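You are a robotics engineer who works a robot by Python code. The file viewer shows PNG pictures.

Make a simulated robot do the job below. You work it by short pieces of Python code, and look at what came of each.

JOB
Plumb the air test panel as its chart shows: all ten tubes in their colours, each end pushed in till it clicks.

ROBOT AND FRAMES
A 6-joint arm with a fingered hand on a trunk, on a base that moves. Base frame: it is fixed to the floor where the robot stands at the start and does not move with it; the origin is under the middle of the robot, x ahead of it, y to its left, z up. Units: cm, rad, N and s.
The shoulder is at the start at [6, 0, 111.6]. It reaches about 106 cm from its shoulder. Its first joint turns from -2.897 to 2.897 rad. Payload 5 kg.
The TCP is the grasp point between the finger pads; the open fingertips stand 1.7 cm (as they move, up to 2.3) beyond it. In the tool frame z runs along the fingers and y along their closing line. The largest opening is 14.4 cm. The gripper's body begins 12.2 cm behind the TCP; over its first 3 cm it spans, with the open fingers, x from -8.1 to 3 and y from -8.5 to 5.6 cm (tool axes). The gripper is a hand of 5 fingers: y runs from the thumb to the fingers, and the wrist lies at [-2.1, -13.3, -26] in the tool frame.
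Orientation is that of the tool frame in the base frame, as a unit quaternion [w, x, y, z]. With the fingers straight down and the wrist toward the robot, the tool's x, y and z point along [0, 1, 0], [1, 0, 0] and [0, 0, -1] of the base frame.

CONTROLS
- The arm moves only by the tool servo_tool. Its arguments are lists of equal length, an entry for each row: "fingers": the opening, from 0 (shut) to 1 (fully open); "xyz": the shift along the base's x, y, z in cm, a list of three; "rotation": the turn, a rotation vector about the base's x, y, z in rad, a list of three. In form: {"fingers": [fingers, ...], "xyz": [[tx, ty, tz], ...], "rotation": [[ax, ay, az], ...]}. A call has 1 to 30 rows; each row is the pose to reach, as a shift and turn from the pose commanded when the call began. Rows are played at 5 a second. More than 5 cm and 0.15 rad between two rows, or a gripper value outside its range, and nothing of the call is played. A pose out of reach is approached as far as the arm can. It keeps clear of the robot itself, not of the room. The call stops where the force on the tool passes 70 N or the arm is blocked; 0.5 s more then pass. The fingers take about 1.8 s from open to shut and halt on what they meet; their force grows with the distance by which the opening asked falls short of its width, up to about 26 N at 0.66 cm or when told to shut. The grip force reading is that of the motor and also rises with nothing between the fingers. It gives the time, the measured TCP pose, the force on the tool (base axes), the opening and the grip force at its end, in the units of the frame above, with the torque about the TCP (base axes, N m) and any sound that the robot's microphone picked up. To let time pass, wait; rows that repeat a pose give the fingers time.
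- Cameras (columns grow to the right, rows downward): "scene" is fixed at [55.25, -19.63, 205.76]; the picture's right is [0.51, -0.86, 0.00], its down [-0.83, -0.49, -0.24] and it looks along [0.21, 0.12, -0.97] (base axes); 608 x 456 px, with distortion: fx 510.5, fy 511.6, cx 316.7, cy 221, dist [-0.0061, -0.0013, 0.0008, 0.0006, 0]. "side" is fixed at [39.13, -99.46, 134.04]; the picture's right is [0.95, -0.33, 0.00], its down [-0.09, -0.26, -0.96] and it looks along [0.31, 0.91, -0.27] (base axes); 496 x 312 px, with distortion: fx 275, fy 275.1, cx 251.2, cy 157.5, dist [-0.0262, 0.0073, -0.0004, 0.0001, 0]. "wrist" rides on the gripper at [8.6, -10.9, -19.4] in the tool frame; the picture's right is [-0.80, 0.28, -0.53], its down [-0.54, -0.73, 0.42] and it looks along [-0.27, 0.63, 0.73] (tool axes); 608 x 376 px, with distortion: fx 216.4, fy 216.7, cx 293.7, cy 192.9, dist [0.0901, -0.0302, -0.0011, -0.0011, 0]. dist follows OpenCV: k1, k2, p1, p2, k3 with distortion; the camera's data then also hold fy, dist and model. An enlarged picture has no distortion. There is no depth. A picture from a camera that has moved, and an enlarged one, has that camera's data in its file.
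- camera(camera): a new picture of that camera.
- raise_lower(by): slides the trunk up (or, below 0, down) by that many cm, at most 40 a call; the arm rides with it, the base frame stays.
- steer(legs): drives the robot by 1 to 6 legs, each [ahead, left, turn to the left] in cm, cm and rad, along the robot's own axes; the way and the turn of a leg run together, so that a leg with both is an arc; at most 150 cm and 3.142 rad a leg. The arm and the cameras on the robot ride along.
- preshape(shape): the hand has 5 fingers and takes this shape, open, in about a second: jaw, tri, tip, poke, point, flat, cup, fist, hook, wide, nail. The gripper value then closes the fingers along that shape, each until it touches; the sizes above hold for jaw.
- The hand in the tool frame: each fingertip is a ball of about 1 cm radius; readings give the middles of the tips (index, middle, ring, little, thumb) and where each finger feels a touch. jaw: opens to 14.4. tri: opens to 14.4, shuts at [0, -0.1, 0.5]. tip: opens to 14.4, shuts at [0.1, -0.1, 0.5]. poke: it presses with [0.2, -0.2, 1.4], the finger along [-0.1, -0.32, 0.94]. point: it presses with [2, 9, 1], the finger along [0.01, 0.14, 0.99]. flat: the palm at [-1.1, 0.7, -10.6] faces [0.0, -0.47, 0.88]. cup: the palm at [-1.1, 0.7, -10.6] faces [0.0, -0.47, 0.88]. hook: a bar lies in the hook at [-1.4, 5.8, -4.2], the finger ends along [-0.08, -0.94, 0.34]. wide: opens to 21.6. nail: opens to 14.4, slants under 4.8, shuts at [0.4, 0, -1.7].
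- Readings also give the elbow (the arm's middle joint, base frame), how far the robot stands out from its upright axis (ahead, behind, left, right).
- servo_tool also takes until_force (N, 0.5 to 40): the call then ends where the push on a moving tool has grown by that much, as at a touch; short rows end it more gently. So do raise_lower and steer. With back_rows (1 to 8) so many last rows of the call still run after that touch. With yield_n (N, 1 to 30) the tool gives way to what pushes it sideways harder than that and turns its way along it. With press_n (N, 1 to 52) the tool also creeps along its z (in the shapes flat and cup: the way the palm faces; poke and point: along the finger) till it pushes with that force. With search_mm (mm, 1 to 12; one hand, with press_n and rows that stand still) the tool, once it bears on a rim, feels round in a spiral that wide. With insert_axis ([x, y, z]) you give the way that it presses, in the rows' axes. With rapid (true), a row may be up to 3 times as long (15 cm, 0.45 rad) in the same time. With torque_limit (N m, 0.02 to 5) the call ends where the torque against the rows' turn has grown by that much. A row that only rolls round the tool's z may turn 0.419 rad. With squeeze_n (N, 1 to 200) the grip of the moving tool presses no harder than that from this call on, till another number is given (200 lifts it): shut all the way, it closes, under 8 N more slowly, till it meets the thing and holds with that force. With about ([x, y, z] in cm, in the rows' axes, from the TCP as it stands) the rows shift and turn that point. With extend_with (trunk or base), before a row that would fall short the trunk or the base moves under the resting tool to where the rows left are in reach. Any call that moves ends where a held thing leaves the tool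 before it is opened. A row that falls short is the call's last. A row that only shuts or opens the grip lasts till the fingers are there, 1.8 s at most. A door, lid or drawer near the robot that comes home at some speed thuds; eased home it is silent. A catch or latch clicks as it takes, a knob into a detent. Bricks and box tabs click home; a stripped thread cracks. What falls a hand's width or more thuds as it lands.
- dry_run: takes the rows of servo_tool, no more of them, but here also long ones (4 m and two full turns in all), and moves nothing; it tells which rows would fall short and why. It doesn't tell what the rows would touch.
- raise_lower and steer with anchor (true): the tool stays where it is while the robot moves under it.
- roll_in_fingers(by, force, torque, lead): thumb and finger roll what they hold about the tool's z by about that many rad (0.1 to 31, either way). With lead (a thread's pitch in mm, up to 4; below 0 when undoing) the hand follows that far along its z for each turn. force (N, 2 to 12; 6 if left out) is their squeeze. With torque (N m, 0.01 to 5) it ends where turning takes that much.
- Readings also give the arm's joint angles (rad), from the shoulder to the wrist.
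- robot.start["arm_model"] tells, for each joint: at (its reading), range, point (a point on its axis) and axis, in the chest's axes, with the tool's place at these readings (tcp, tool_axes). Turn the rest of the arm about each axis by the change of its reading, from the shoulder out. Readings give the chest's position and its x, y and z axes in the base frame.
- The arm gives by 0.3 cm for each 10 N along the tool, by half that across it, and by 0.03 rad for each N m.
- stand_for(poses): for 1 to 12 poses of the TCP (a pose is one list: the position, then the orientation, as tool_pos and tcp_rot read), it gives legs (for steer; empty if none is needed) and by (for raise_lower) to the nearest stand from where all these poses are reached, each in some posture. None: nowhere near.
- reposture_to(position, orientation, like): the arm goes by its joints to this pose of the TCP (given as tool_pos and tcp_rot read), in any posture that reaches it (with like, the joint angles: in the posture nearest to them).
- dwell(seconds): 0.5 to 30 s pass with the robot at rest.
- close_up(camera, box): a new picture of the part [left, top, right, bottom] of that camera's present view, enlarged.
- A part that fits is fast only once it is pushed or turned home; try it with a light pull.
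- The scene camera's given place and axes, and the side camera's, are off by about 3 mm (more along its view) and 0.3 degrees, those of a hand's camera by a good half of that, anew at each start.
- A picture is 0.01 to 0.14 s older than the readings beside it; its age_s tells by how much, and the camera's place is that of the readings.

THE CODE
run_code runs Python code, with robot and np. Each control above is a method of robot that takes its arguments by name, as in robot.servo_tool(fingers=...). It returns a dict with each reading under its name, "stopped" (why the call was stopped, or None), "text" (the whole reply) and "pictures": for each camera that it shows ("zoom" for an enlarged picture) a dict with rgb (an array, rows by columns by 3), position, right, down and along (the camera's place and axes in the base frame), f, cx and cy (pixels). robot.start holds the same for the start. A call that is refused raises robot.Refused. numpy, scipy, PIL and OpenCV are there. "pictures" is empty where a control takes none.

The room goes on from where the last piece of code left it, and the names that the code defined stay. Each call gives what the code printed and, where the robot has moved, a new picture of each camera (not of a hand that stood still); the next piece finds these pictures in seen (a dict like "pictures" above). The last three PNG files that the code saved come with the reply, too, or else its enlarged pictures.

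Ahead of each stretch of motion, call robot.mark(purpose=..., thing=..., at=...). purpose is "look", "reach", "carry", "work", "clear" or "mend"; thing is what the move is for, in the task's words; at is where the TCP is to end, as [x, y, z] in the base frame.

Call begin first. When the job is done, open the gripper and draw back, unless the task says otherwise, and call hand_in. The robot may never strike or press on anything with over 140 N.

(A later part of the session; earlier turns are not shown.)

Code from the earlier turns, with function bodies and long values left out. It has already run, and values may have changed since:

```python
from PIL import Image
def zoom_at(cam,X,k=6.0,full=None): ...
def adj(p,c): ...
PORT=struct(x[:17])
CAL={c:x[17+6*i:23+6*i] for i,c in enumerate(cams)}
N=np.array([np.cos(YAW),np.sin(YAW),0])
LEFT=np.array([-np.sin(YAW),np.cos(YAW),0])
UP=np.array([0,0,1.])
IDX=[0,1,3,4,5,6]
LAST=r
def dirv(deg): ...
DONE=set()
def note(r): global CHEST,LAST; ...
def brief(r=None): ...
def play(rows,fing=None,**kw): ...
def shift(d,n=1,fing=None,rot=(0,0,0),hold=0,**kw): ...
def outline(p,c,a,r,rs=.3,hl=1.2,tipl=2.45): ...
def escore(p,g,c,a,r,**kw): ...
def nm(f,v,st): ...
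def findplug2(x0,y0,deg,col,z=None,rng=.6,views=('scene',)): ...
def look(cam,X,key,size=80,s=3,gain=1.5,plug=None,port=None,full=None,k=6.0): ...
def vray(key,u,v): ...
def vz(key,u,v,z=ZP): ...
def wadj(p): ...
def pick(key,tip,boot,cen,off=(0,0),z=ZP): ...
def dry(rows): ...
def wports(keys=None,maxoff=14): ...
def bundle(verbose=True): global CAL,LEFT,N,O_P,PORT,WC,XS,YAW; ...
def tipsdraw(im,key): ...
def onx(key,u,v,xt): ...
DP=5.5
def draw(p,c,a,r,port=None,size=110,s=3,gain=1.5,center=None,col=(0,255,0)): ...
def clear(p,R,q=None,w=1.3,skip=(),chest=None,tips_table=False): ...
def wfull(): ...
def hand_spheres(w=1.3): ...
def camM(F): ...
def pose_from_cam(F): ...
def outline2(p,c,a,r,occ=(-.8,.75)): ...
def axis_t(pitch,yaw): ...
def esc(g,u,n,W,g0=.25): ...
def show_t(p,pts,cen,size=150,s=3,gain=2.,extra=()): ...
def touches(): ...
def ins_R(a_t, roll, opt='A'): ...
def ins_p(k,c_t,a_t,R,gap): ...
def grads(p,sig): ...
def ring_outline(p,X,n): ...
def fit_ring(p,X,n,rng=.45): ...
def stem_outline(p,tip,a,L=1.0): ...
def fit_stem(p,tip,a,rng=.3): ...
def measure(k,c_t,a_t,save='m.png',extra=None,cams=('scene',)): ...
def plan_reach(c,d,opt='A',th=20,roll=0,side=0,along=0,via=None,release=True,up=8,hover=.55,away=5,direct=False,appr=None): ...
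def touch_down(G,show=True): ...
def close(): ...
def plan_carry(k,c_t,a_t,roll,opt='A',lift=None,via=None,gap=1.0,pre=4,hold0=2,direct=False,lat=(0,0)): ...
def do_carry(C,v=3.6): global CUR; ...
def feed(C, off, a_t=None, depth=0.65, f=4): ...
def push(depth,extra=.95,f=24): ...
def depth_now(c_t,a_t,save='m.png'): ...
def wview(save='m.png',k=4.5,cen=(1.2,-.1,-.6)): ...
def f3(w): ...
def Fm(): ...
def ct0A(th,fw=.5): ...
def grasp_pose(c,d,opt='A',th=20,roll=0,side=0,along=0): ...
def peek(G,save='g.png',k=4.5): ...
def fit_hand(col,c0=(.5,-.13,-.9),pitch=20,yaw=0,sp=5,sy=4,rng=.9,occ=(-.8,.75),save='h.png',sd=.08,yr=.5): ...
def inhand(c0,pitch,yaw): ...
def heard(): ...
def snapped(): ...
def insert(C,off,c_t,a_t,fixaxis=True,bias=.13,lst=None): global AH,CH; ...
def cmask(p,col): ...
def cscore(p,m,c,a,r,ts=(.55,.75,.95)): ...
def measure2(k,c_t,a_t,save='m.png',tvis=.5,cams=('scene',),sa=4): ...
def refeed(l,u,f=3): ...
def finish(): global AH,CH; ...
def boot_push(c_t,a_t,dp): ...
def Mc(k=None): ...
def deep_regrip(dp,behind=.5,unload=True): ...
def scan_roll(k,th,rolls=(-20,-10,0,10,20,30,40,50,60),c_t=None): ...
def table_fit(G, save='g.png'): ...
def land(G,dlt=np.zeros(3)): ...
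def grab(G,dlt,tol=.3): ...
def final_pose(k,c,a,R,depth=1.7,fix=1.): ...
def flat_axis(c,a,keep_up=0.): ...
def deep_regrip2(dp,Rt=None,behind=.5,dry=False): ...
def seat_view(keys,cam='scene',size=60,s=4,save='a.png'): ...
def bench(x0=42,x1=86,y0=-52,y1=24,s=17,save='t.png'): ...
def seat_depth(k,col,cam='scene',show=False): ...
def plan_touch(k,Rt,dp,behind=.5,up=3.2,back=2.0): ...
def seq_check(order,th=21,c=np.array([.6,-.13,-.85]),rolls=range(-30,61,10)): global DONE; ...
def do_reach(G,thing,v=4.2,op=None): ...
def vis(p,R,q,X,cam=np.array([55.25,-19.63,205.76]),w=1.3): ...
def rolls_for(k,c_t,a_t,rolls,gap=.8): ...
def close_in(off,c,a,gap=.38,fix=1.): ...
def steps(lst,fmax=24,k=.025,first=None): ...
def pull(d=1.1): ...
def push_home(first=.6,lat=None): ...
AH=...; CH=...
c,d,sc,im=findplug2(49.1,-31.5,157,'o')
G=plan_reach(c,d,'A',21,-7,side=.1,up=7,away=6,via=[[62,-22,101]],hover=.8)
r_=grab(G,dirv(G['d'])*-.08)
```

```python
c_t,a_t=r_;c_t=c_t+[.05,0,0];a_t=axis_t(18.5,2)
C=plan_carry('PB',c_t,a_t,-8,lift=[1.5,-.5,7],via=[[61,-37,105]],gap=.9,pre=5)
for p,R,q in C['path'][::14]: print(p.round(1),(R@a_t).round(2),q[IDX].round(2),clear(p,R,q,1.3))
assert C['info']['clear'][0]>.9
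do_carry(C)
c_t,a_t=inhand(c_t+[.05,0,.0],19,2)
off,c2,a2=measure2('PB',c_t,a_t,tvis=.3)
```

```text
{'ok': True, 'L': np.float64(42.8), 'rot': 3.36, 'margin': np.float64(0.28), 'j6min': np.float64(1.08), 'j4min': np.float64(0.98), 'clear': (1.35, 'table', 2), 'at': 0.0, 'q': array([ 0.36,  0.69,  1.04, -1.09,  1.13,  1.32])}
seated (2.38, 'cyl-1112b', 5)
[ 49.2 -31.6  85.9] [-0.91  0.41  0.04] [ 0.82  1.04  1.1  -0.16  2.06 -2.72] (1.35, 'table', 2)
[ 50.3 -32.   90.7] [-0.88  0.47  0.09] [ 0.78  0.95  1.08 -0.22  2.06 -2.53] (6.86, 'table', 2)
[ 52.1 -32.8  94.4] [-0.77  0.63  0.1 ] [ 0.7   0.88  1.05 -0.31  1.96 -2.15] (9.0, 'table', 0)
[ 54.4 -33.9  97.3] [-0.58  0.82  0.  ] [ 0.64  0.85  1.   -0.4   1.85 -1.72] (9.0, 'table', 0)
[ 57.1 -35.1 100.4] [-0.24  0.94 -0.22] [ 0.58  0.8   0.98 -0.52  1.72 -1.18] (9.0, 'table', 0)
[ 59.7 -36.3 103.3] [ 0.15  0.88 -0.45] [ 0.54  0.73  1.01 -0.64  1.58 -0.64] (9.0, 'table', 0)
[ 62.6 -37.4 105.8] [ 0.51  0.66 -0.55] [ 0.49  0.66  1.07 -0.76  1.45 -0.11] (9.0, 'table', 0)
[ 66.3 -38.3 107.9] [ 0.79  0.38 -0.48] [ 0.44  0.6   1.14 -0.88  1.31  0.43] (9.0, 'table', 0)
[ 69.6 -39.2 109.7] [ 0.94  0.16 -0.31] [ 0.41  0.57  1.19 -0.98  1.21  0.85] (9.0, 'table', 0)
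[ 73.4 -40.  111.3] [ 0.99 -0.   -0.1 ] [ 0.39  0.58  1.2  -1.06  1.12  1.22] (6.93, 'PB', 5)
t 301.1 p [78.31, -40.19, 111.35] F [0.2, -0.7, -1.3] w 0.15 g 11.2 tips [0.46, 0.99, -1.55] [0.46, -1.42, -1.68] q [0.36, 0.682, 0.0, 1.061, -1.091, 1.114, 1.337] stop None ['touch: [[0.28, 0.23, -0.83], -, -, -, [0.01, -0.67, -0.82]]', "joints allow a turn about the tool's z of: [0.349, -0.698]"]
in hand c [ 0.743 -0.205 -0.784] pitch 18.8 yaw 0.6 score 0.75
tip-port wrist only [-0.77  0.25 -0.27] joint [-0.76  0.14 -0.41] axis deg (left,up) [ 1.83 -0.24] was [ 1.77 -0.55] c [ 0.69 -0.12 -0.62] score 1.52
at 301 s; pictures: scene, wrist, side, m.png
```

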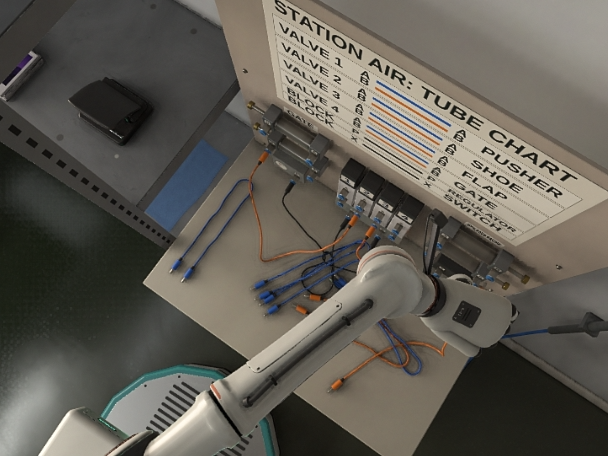

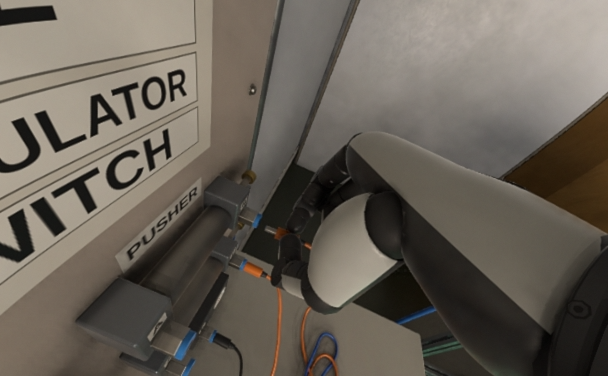

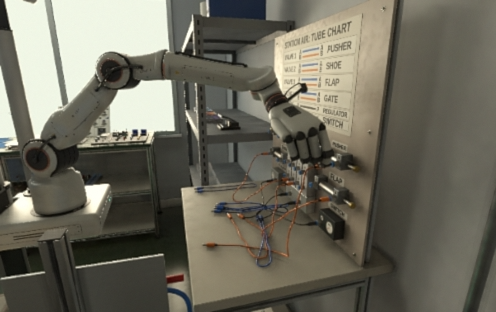

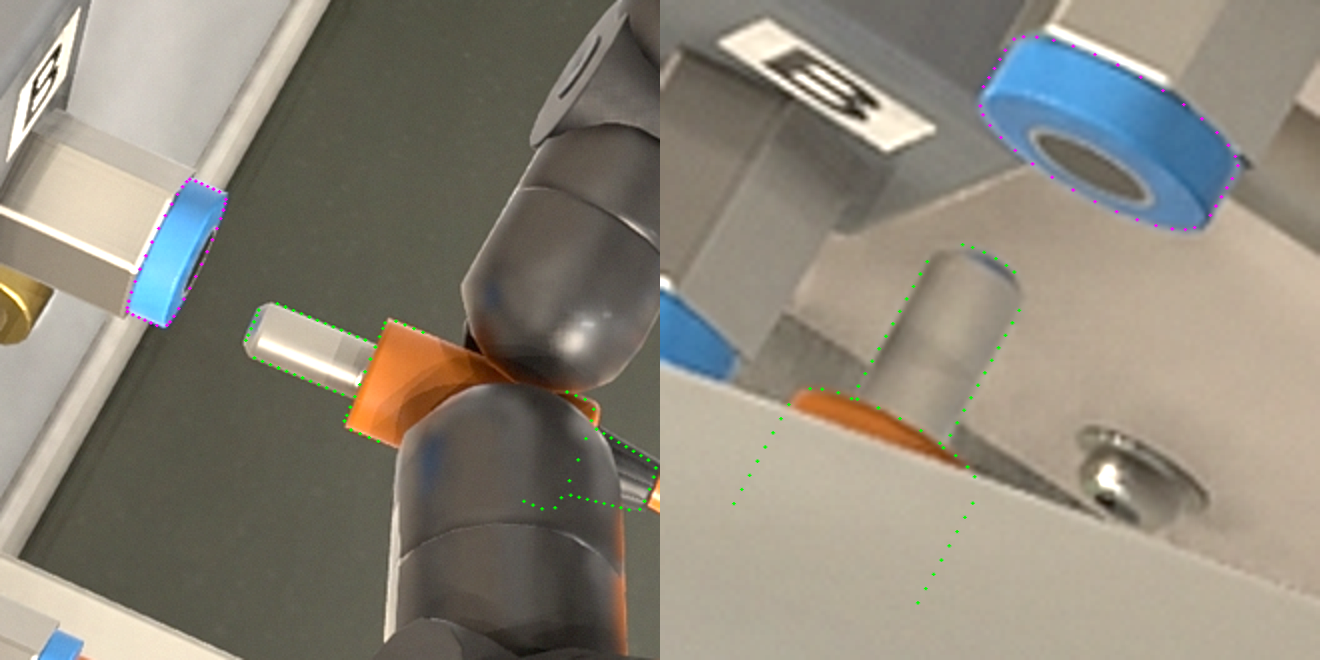

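```python
def go(off,c,a,fix=False,fed=False):
    global CH,AH,DP
    if not fed: C['c_t']=c;feed(C,off,a if fix else None)
    dp,CH,AH,o2=depth_now(c,a);c_in=CH.copy();DP=dp
    if dp<.1: print('NOT ENTERED');return 'out'
    ok=steps([max(.85-dp,.25)+.2] if dp>.25 else [.5,.45])
    if not ok:
        dp,CH,AH,o2=depth_now(CH-AH*.1,AH);DP=dp;slip=(c_in-CH)@AH;print('dp',round(dp,2),'slip',round(slip,2))
        if dp<.45: return 'stuck'
        if slip>.28 or CH[0]<.1: return 'regrip'
        for st in (max(.3,1.0-dp),.25,.2,.2):
            F0=-Fm()@N;ok=steps([st])
            if ok: break
            dp,CH,AH,o2=depth_now(CH-AH*.05,AH);DP=dp
            if CH[0]<.08: return 'regrip'
    if not ok: return 'regrip'
    pull(max(-Fm()@N,4)*.045+.2);wview();return 'done'
off=N*-.76+LEFT*.165+UP*-.375
print(go(off,c_t,a_t))
```

```text
t 303.4 p [79.58, -40.57, 111.78] F [-0.7, -0.1, 0.1] w 0.01 g 23.8 tips [0.37, 1.29, -1.22] [0.16, -1.3, -1.73] q [0.358, 0.733, 0.0, 0.967, -1.082, 1.152, 1.292] stop stopped in row 7: the force on the tool changed by as much as was asked; the commanded pose now lies on the row's line, as far along as the tool got ['touch: [[-0.14, 0.46, -0.47], -, -, -, [-0.42, -0.51, -0.8]]', "joints allow a turn about the tool's z of: [0.349, -0.698]", "stopped in row 7: the force on the tool changed by as much as was asked; the commanded pose now lies on the row's line, as far along as the tool got"]
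in hand c [ 0.318 -0.171 -0.937] pitch 22.8 yaw -1.1 score 0.712
tip-port (N,left,up): by pose [ 0.04  0.03 -0.06] wrist [ 0.07 -0.06  0.  ] view [ 0.04 -0.58 -0.81] ring 0.81
both [ 0.07 -0.06  0.  ] axis [ 2.82 -4.46]
NOT ENTERED
out
at 304 s; pictures: scene, wrist, side, m.png
```

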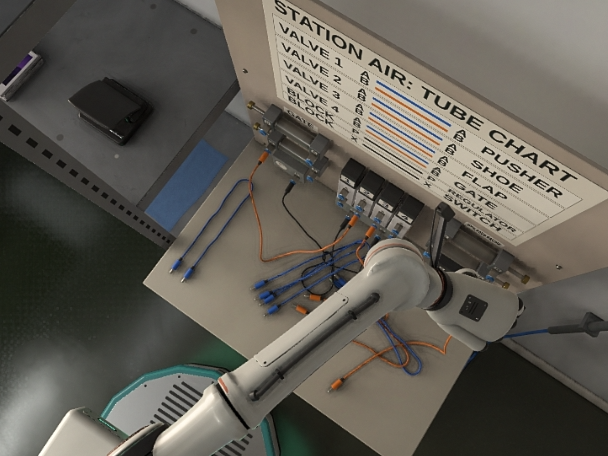

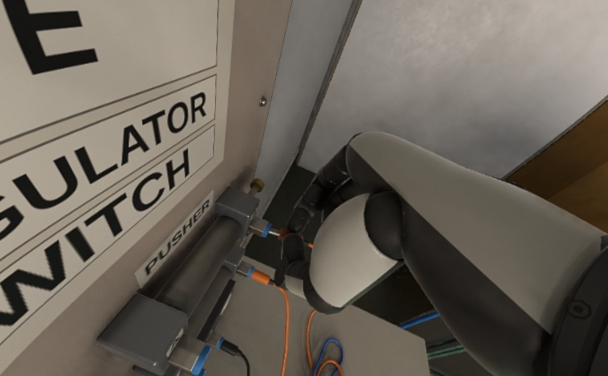

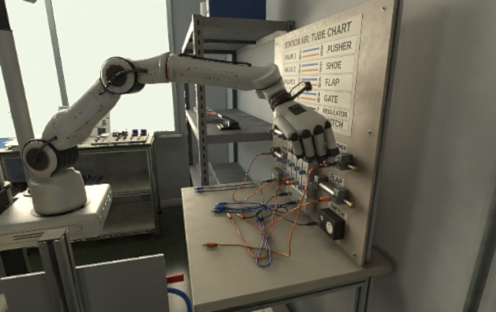

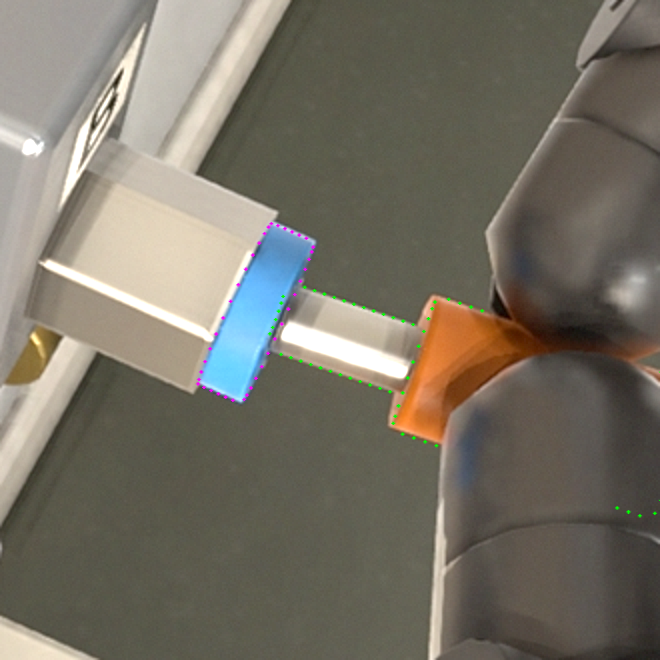

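```python
off2,c2,a2=measure2('PB',CH,AH,tvis=.3)
ps=adj(zoom_at('scene',PORT['PB']-N*.5),CAL['scene']);im1=show_t(ps,[],PORT['PB']-N*.5,size=50,s=6,gain=1.8)
ps=adj(zoom_at('side',PORT['PB']-N*.5),CAL['side']);im2=show_t(ps,[],PORT['PB']-N*.5,size=50,s=6,gain=1.8)
Image.fromarray(np.hstack([im1,im2])).save('a.png')
```

```text
tip-port wrist only [ 0.07 -0.06  0.01] joint [ 0.07 -0.09 -0.04] axis deg (left,up) [ 3.81 -3.26] was [ 2.82 -4.46] c [ 0.28 -0.11 -0.83] score 1.31
at 304 s; pictures: m.png, a.png
```

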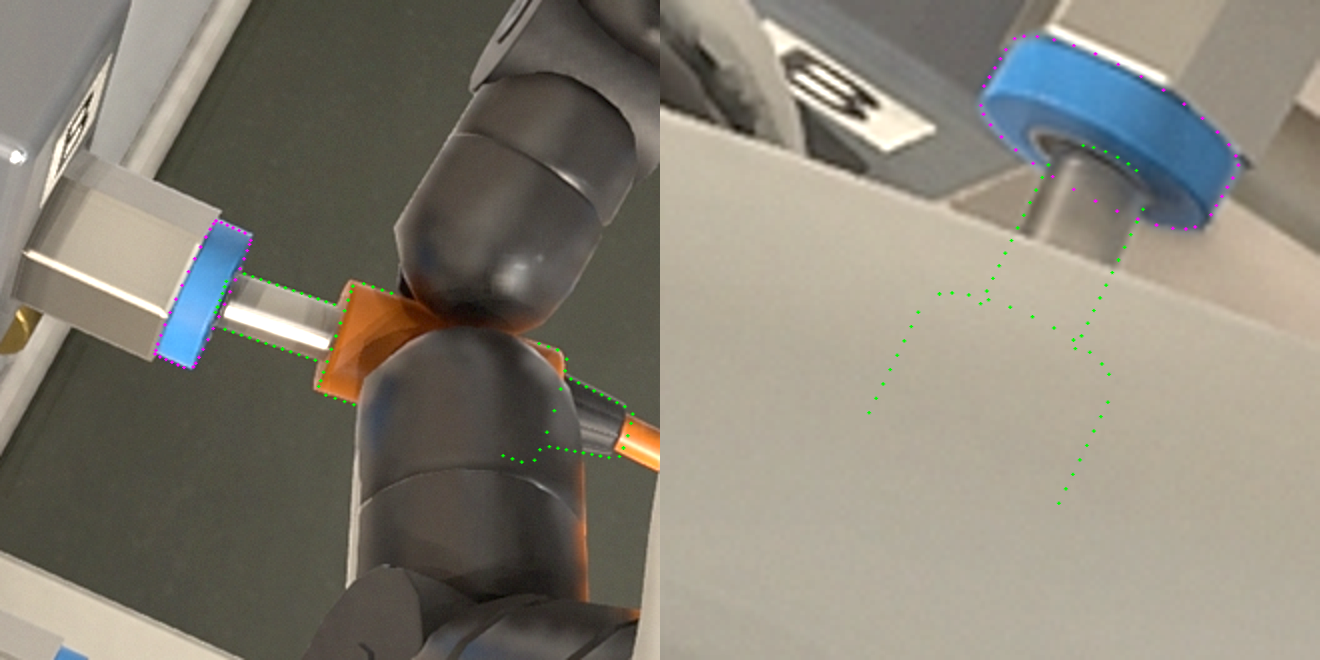

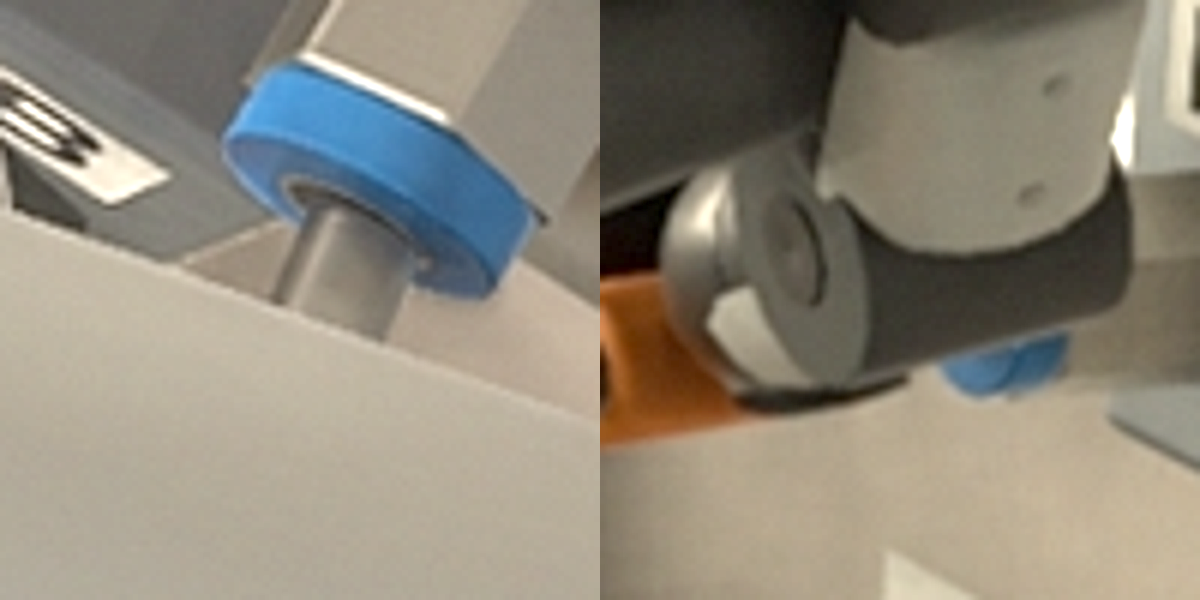

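```python
refeed(.06,.11,f=3)
dp,CH,AH,o2=depth_now(CH,AH);print(dp)
ps=adj(zoom_at('scene',PORT['PB']-N*.5),CAL['scene']);Image.fromarray(show_t(ps,[],PORT['PB']-N*.5,size=50,s=6,gain=1.8)).save('a.png')
```

```text
t 305.2 p [79.76, -40.57, 112.0] F [-0.6, 0.9, -0.3] w 0.14 g 16.9 tips [0.45, 1.05, -1.46] [0.41, -1.46, -1.81] q [0.356, 0.738, 0.0, 0.955, -1.082, 1.159, 1.283] stop stopped in row 5: the force on the tool changed by as much as was asked; the commanded pose now lies on the row's line, as far along as the tool got ['touch: [[-0.08, 0.36, -0.66], -, -, -, [-0.14, -0.74, -0.72]]', "joints allow a turn about the tool's z of: [0.349, -0.698]", "stopped in row 5: the force on the tool changed by as much as was asked; the commanded pose now lies on the row's line, as far along as the tool got"]
in hand c [ 0.277 -0.22  -0.927] pitch 22.7 yaw -2.4 score 0.633
tip-port (N,left,up): by pose [0.18 0.14 0.13] wrist [0.25 0.09 0.16] view [ 0.03 -0.58 -0.82] ring 0.8
both [0.25 0.09 0.16] axis [ 4.11 -4.65]
0.2494326984212888
at 305 s; pictures: scene, wrist, side, m.png, a.png
```

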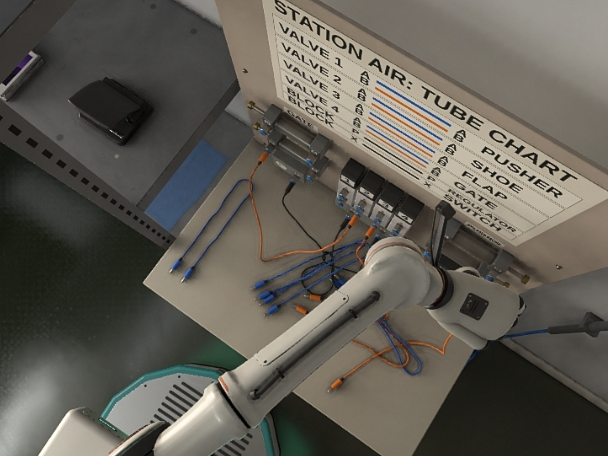

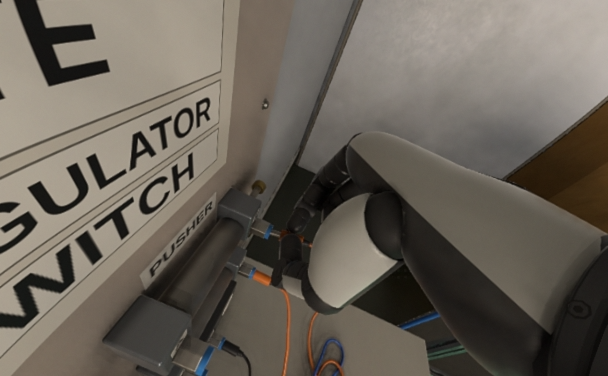

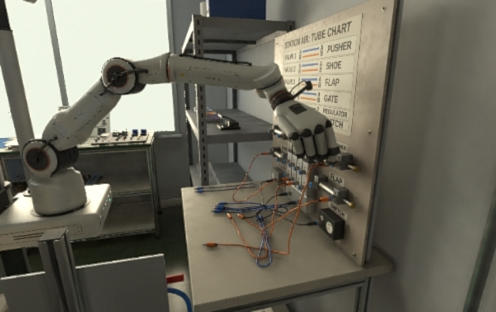

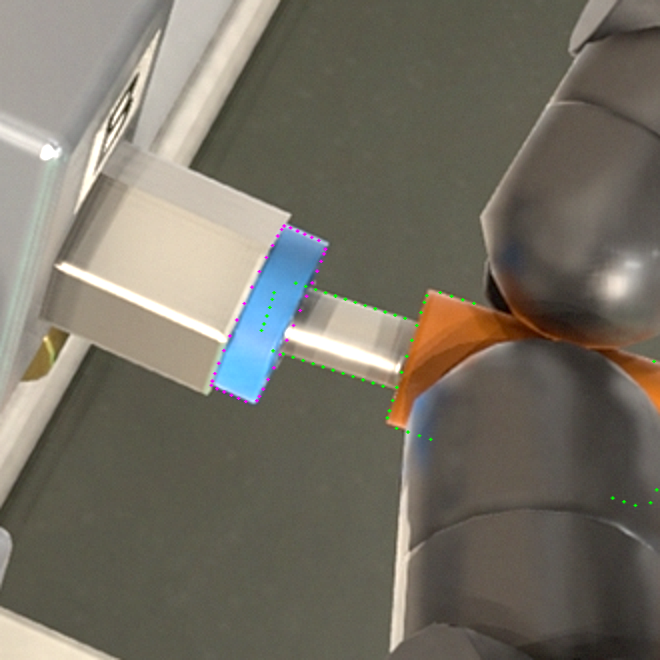

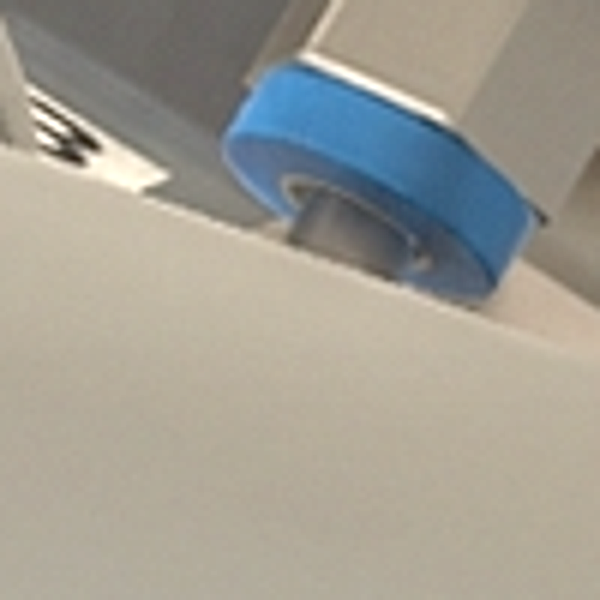

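```python
ok=steps([.45,.35],first=LEFT*.1-UP*.14)
dp,CH,AH,o2=depth_now(CH-AH*.1,AH);print(dp)
```

```text
step 0.45 lat [ 0.1  -0.14] F [-1.49  0.24 -0.27] M [-5.6  4.1] g 11.7 w 0.17 []
 step 0.35 lat [-0.05 -0.07] F [-6.92  2.01 -0.47] M [ 3.2 -8.1] g 26.1 w 0.1 []
in hand c [ 0.056 -0.194 -1.021] pitch 23.3 yaw 1.3 score 0.488
tip-port (N,left,up): by pose [ 0.53 -0.12 -0.17] wrist [ 0.56 -0.24 -0.09] view [ 0.   -0.58 -0.82] ring 0.79
both [ 0.56 -0.24 -0.09] axis [ 0.14 -4.95]
0.5648949313031622
at 308 s; pictures: scene, wrist, side, m.png
```

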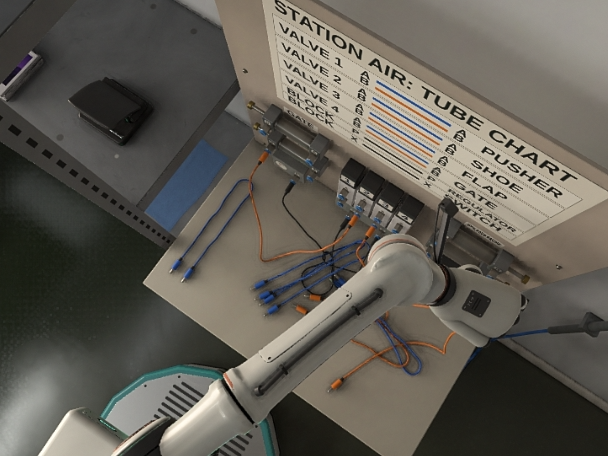

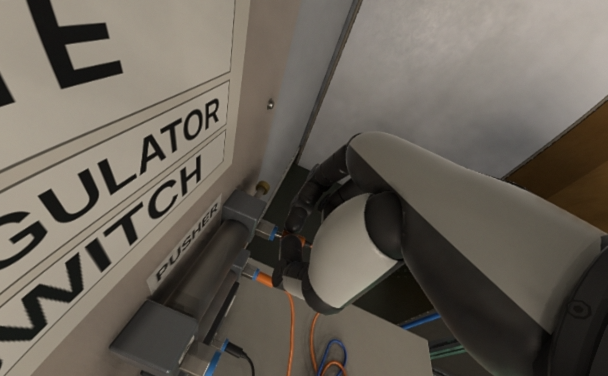

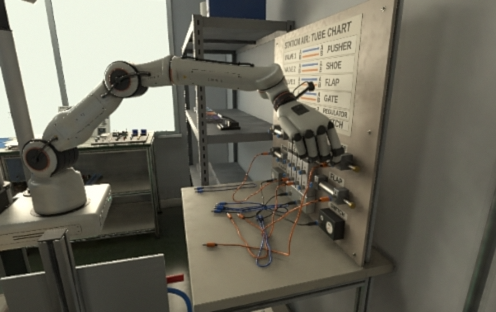

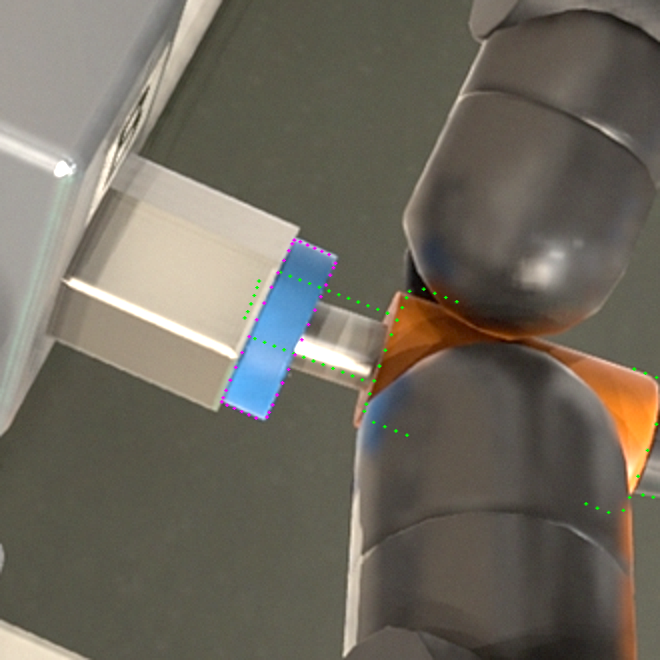

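```python
ok=steps([.3],first=LEFT*.08)
dp,CH,AH,o2=depth_now(CH-AH*.1,AH);print(dp)
if dp>.62:
    deep_regrip2(dp+.03,ins_R(axis_t(20,1),-8));wview('a.png')
```

```text
step 0.3 lat [ 0.08 -0.  ] F [-10.91   0.9    0.02] M [-2.2 -9.3] g 26.0 w 0.08 []
in hand c [-0.056 -0.199 -0.999] pitch 24.8 yaw 0.0 score 0.517
tip-port (N,left,up): by pose [ 0.64 -0.06 -0.19] wrist [ 0.55 -0.13 -0.14] view [ 0.   -0.58 -0.82] ring 0.78
both [ 0.55 -0.13 -0.14] axis [ 1.23 -6.58]
0.5452868539555504
at 309 s; pictures: scene, wrist, side, m.png
```

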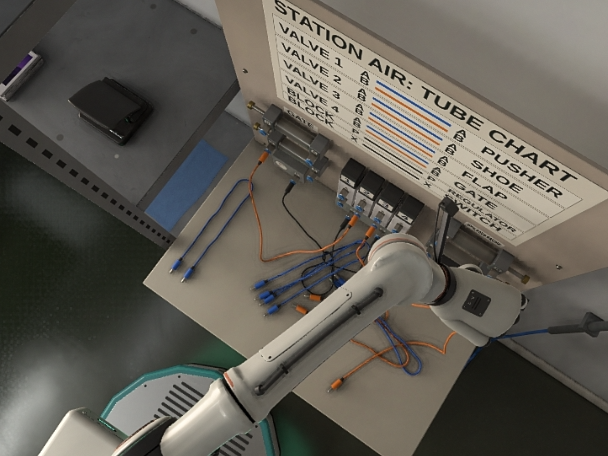

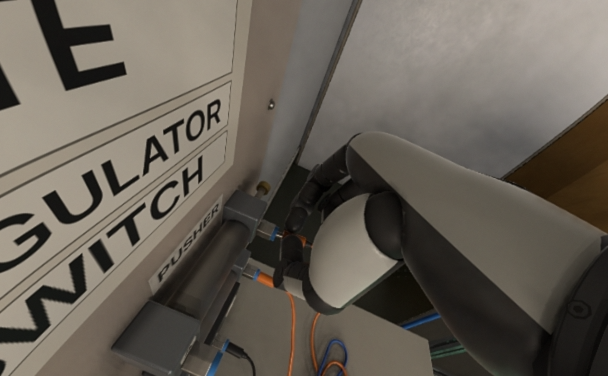

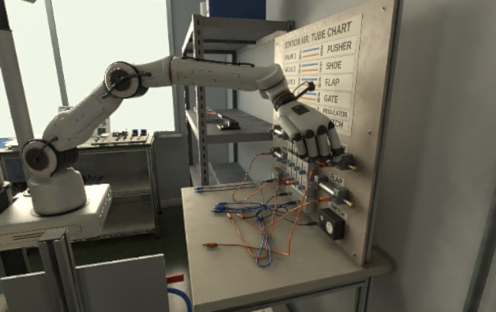

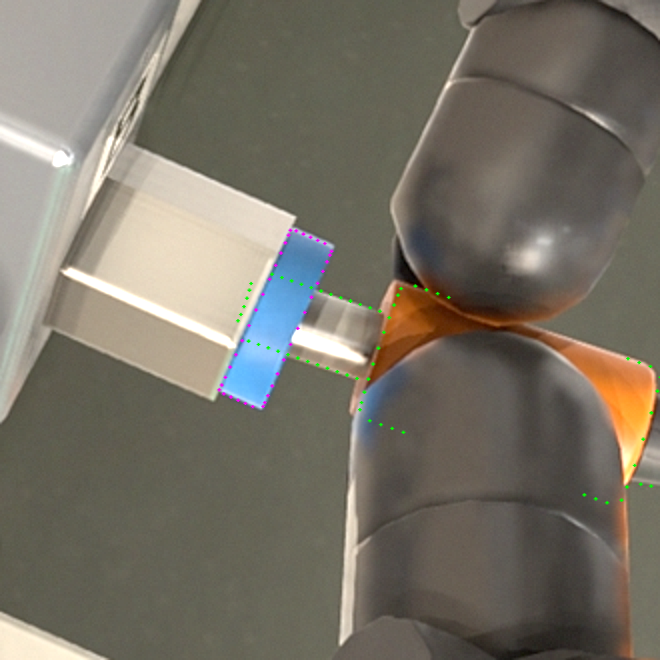

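```python
ok=steps([.08],first=LEFT*.2-UP*.15)
dp,CH,AH,o2=depth_now(CH,axis_t(22,1));print(dp)
```

```text
step 0.08 lat [ 0.2  -0.15] F [-12.    -1.91   2.64] M [ 5.4 -4. ] g 26.1 w 0.09 []
in hand c [-0.083 -0.183 -1.011] pitch 20.9 yaw -1.5 score 0.52
tip-port (N,left,up): by pose [ 0.64  0.08 -0.09] wrist [ 0.61 -0.02 -0.02] view [ 0.   -0.58 -0.81] ring 0.78
both [ 0.61 -0.02 -0.02] axis [ 3.14 -2.67]
0.6092981141615917
at 310 s; pictures: scene, wrist, side, m.png
```

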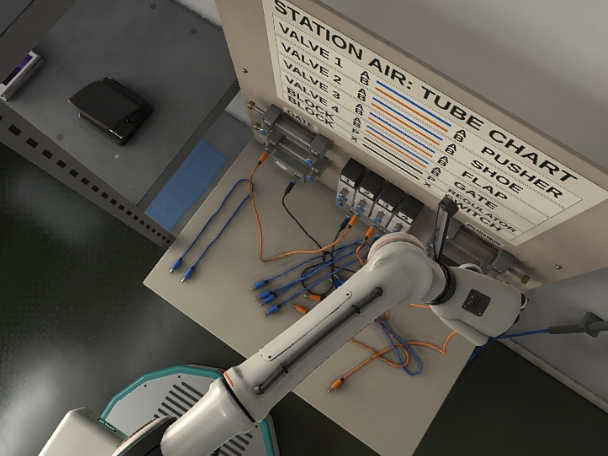

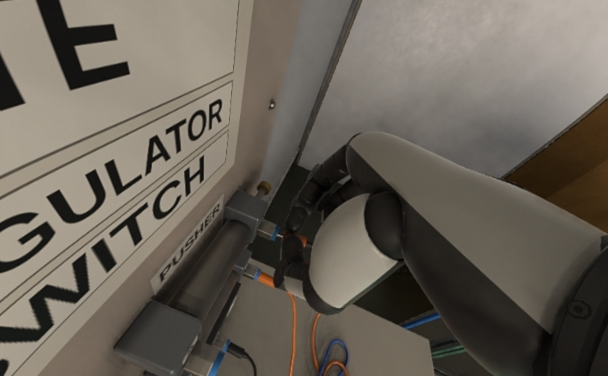

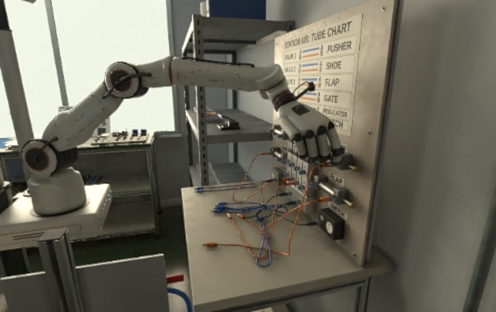

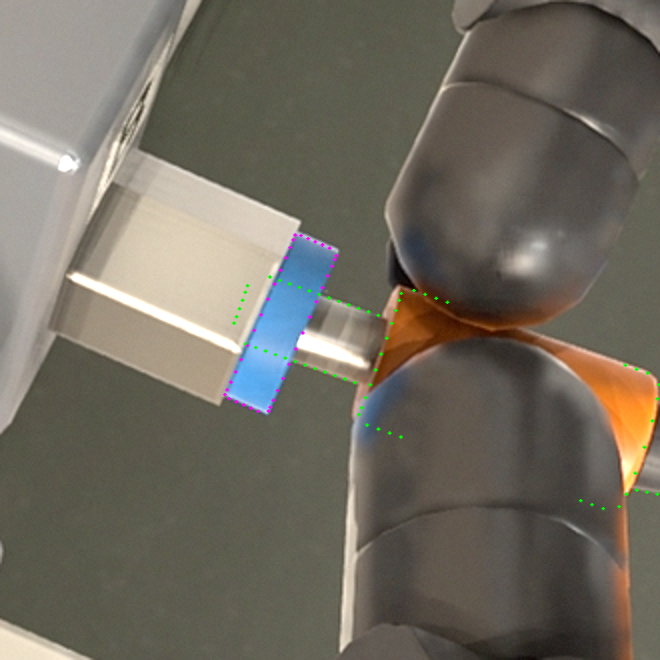

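```python
deep_regrip2(.62,ins_R(axis_t(20,1),-8));wview()
```

```text
regrip shift [-1.27  0.02 -0.8 ] rot [ 0.1 -1.4 -0.8] seated (2.3, 'cyl-1112b', 0) True [ 0.35  0.78  0.92 -1.09  1.16  1.33]
t 312.1 p [79.69, -40.27, 110.6] F [-0.1, 0.2, 0.7] w 2.05 g 0.0 tips [0.44, 2.06, -1.64] [0.29, -2.14, -1.78] q [0.354, 0.728, 0.0, 1.005, -1.091, 1.124, 1.358] stop None ["joints allow a turn about the tool's z of: [0.349, -0.698]"]
at 312 s; pictures: scene, wrist, side, m.png
```

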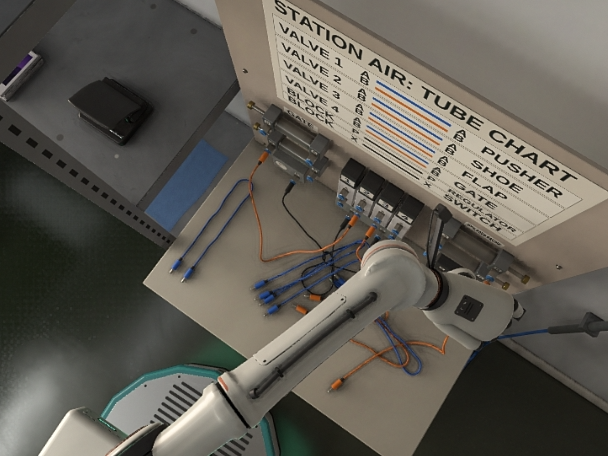

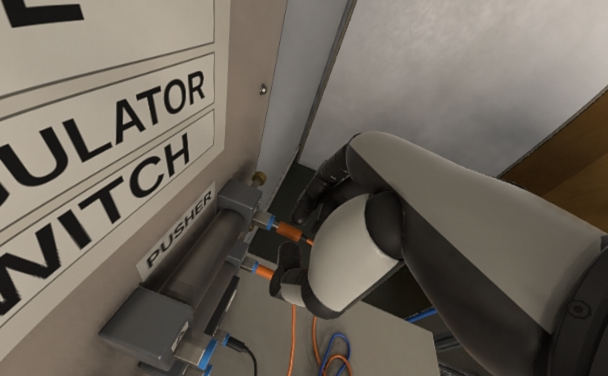

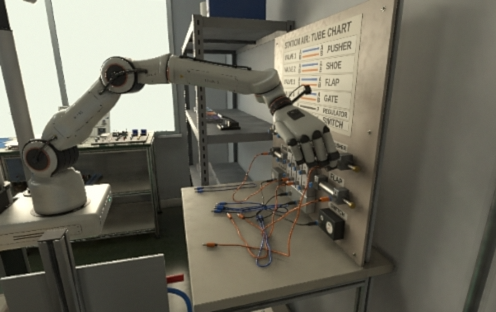

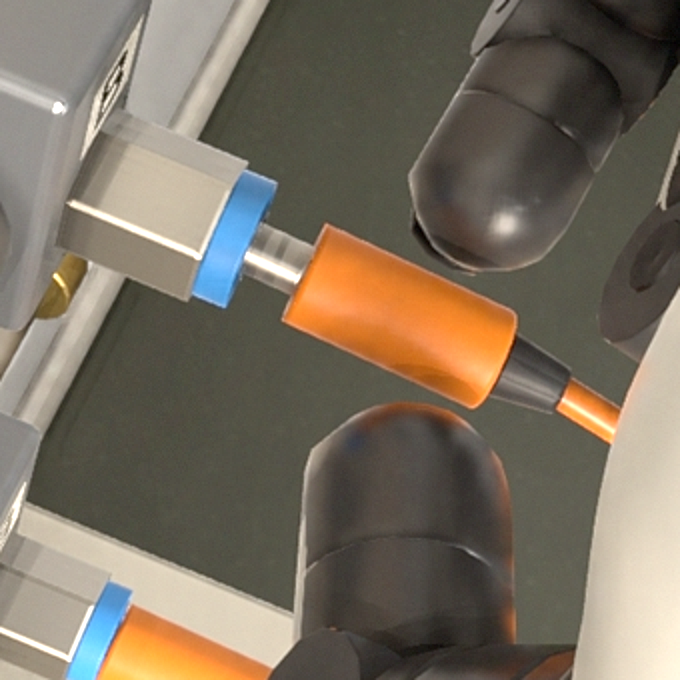

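```python
def push_home(first=.6,lat=None):
    shift(np.zeros(3) if lat is None else lat,n=1,hold=1,fing=0,squeeze_n=200);print('closed w',LAST['width'],'g',LAST['grip_force'],'F',f3(Fm()))
    ok=steps([first,.3,.25,.2,.2,.2])
    if ok: pull(max(-Fm()@N,4)*.047+.2)
    else: print('NO SNAP')
    wview();return ok
push_home(.7,-LEFT*.12+UP*.18)
```

```text
closed w 0.64 g 18.4 F [ 0.5  -0.07  0.2 ]
 step 0.7 lat [0. 0.] F [-5.3  -1.01  2.98] M [ 2.7 -0.2] g 26.0 w 0.48 []
 step 0.3 lat [0.   0.03] F [-12.04   0.57   1.37] M [ 3.6 -0.7] g 26.0 w 0.5 []
 step 0.25 lat [0.01 0.05] F [-10.84   1.79   0.61] M [ 2.8 -3.8] g 26.2 w 0.48 ['heard: snap']
  home F [-10.57   2.71   0.5 ]
pull F [5.15 0.02 1.48] w 0.41 []
at 317 s; pictures: scene, wrist, side, m.png
```

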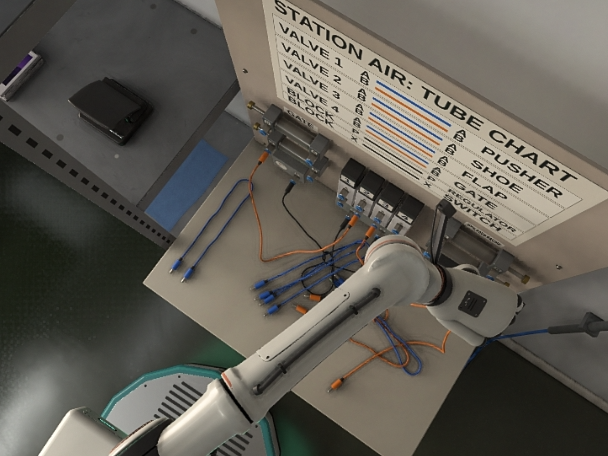

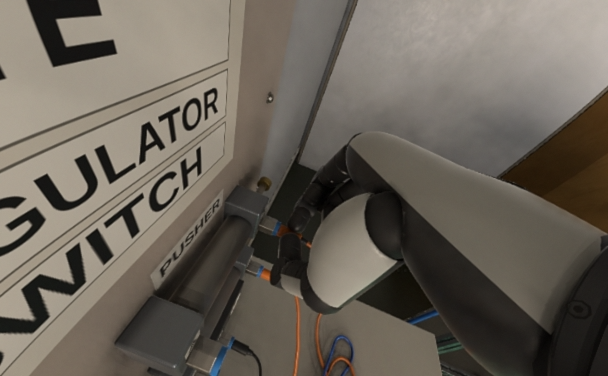

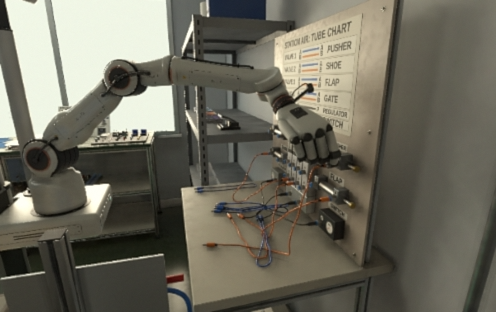

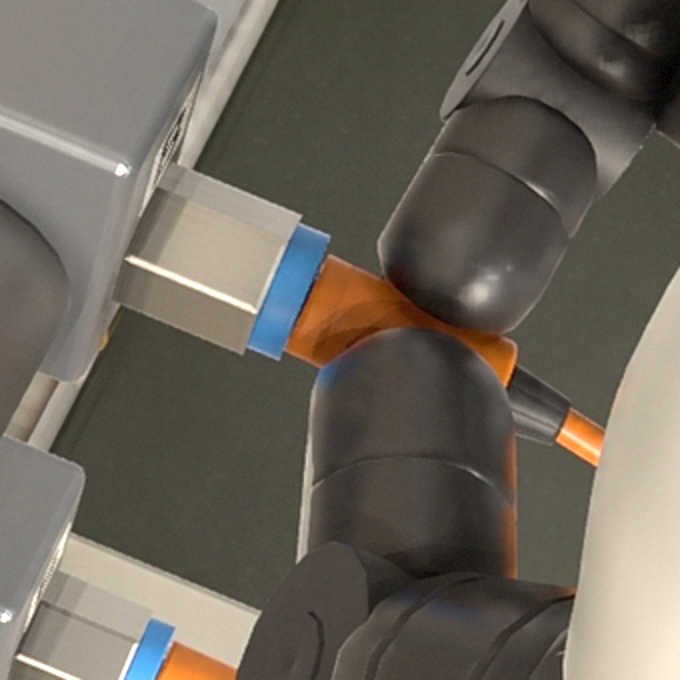

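```python
c,d,sc,im=findplug2(50.5,-27.8,165,'o');print(c,d,sc);Image.fromarray(im).save('a.png')
bench(44,84,-52,-10,22)
DONE.add('PB')
for th in (16,20,25):
    print(th);rolls_for('1B',np.array([.6,-.14,-.88]),axis_t(th,1),[-18,-15,-12,-9,-6])
DONE.discard('PB')
```

```text
[ 51.074 -27.255  86.52 ] 162.0756176598787 0.4383754739393398
16
-18 (-1.99, 'cyl1112b', 31) (-1.39, 'cyl1112b', 31) vis (0.1, 5) (1.1, 5) [-0.17  0.91  1.09 -1.51  1.55  1.77]
-15 (-0.9, 'cyl1112b', 31) (-0.68, 'cyl1112b', 31) vis (0.0, 5) (1.1, 5) [-0.16  0.89  1.1  -1.45  1.52  1.76]
-12 (-0.25, '2A', 7) (0.38, '2B', 6) vis (0.1, 5) (1.1, 5) [-0.15  0.87  1.11 -1.39  1.48  1.76]
-9 (-0.21, '2A', 7) (0.15, '2B', 6) vis (0.4, 5) (1.3, 5) [-0.13  0.85  1.11 -1.33  1.45  1.75]
-6 (-0.08, '2A', 7) (-0.08, '2B', 6) vis (0.8, 5) (1.6, 5) [-0.11  0.84  1.12 -1.26  1.41  1.74]
20
-18 (-0.48, 'cyl1112b', 31) (0.12, 'cyl1112b', 31) vis (0.7, 5) (1.8, 5) [-0.18  0.86  1.19 -1.53  1.47  1.9 ]
-15 (0.0, 'cyl1112b', 31) (0.49, 'cyl1112b', 31) vis (0.7, 5) (1.7, 5) [-0.16  0.84  1.2  -1.47  1.43  1.9 ]
-12 (0.06, '2A', 7) (0.35, '2B', 6) vis (0.8, 5) (1.8, 5) [-0.15  0.83  1.2  -1.41  1.39  1.89]
-9 (0.11, '2A', 7) (0.12, '2B', 6) vis (1.0, 5) (2.0, 5) [-0.13  0.81  1.21 -1.34  1.35  1.89]
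-6 (-0.1, '2B', 6) (-0.11, '2B', 6) vis (1.3, 5) (2.2, 5) [-0.12  0.79  1.21 -1.28  1.32  1.87]
25
-18 (0.5, '2A', 7) (0.75, '2B', 6) vis (1.6, 5) (2.6, 5) [-0.18  0.82  1.29 -1.57  1.38  2.07]
-15 (0.45, '2A', 7) (0.52, '2B', 6) vis (1.6, 5) (2.6, 5) [-0.16  0.8   1.3  -1.51  1.34  2.07]
-12 (0.29, '2B', 6) (0.3, '2B', 6) vis (1.7, 5) (2.7, 5) [-0.15  0.78  1.31 -1.45  1.3   2.06]
-9 (0.06, '2B', 6) (0.07, '2B', 6) vis (1.8, 5) (2.8, 5) [-0.14  0.76  1.31 -1.39  1.25  2.05]
-6 (-0.16, '2B', 6) (-0.16, '2B', 6) vis (2.1, 5) (3.0, 5) [-0.12  0.75  1.32 -1.33  1.22  2.04]
at 317 s; pictures: a.png, t.png
```

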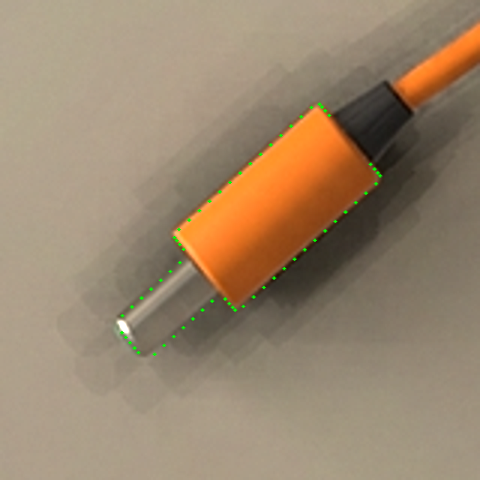

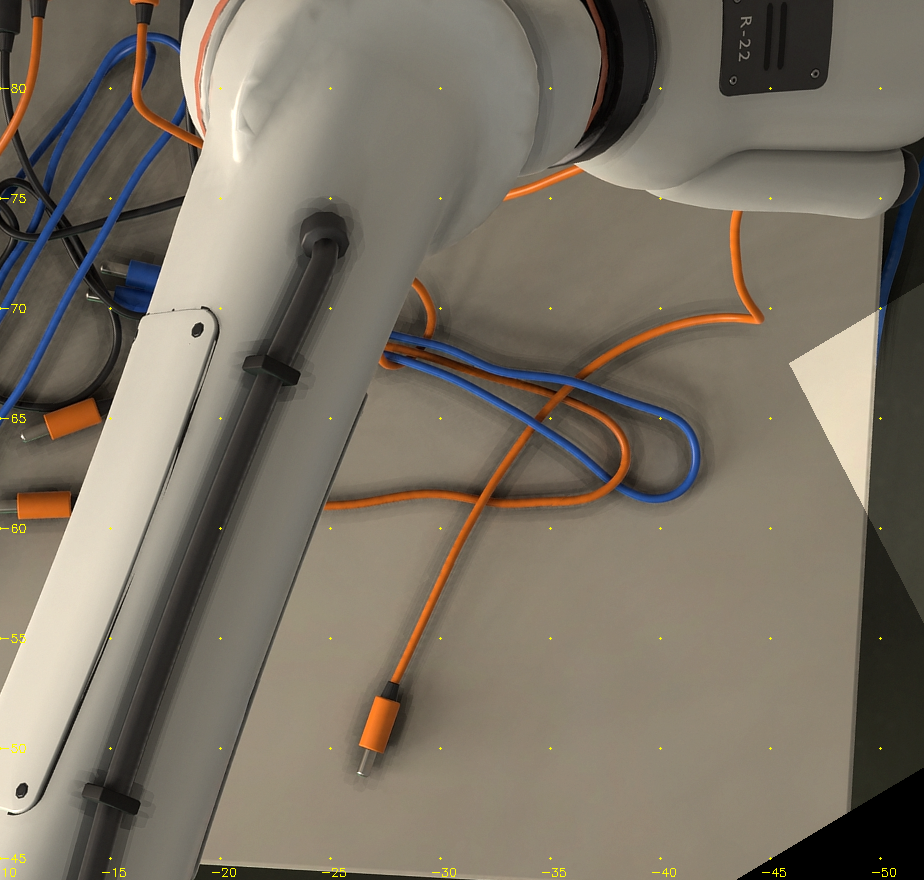

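```python
G=plan_reach(c,d,'A',23,1,side=0,up=7,away=7,via=[[61,-34,106]],hover=.8);G['side']=0
assert G['info']['clear'][0]>1
do_reach(G,'orange tube end')
dlt=table_fit(G)
```

```text
{'ok': True, 'L': np.float64(47.5), 'rot': 3.31, 'margin': np.float64(0.42), 'j6min': np.float64(1.13), 'j4min': np.float64(0.94), 'clear': (2.59, 'table', 2), 'at': 0.97, 'q': array([ 0.69,  0.96,  1.17, -0.18,  1.95, -2.57])}
at grasp (1.79, 'table', 2)
t 326.4 p [51.05, -27.12, 86.51] F [-0.1, 0.2, -0.2] w 2.36 g 0.0 tips [0.48, 2.22, -1.65] [0.41, -2.32, -1.81] q [0.688, 0.965, 0.0, 1.171, -0.188, 1.955, -2.566] stop None ["joints allow a turn about the tool's z of: [4.189, -0.349]"]
in hand c [ 0.112  0.017 -0.048] pitch 23.3 yaw 0.2 score 0.638
offset fwd,left -0.04 -0.19
at 326 s; pictures: scene, wrist, side, g.png
```

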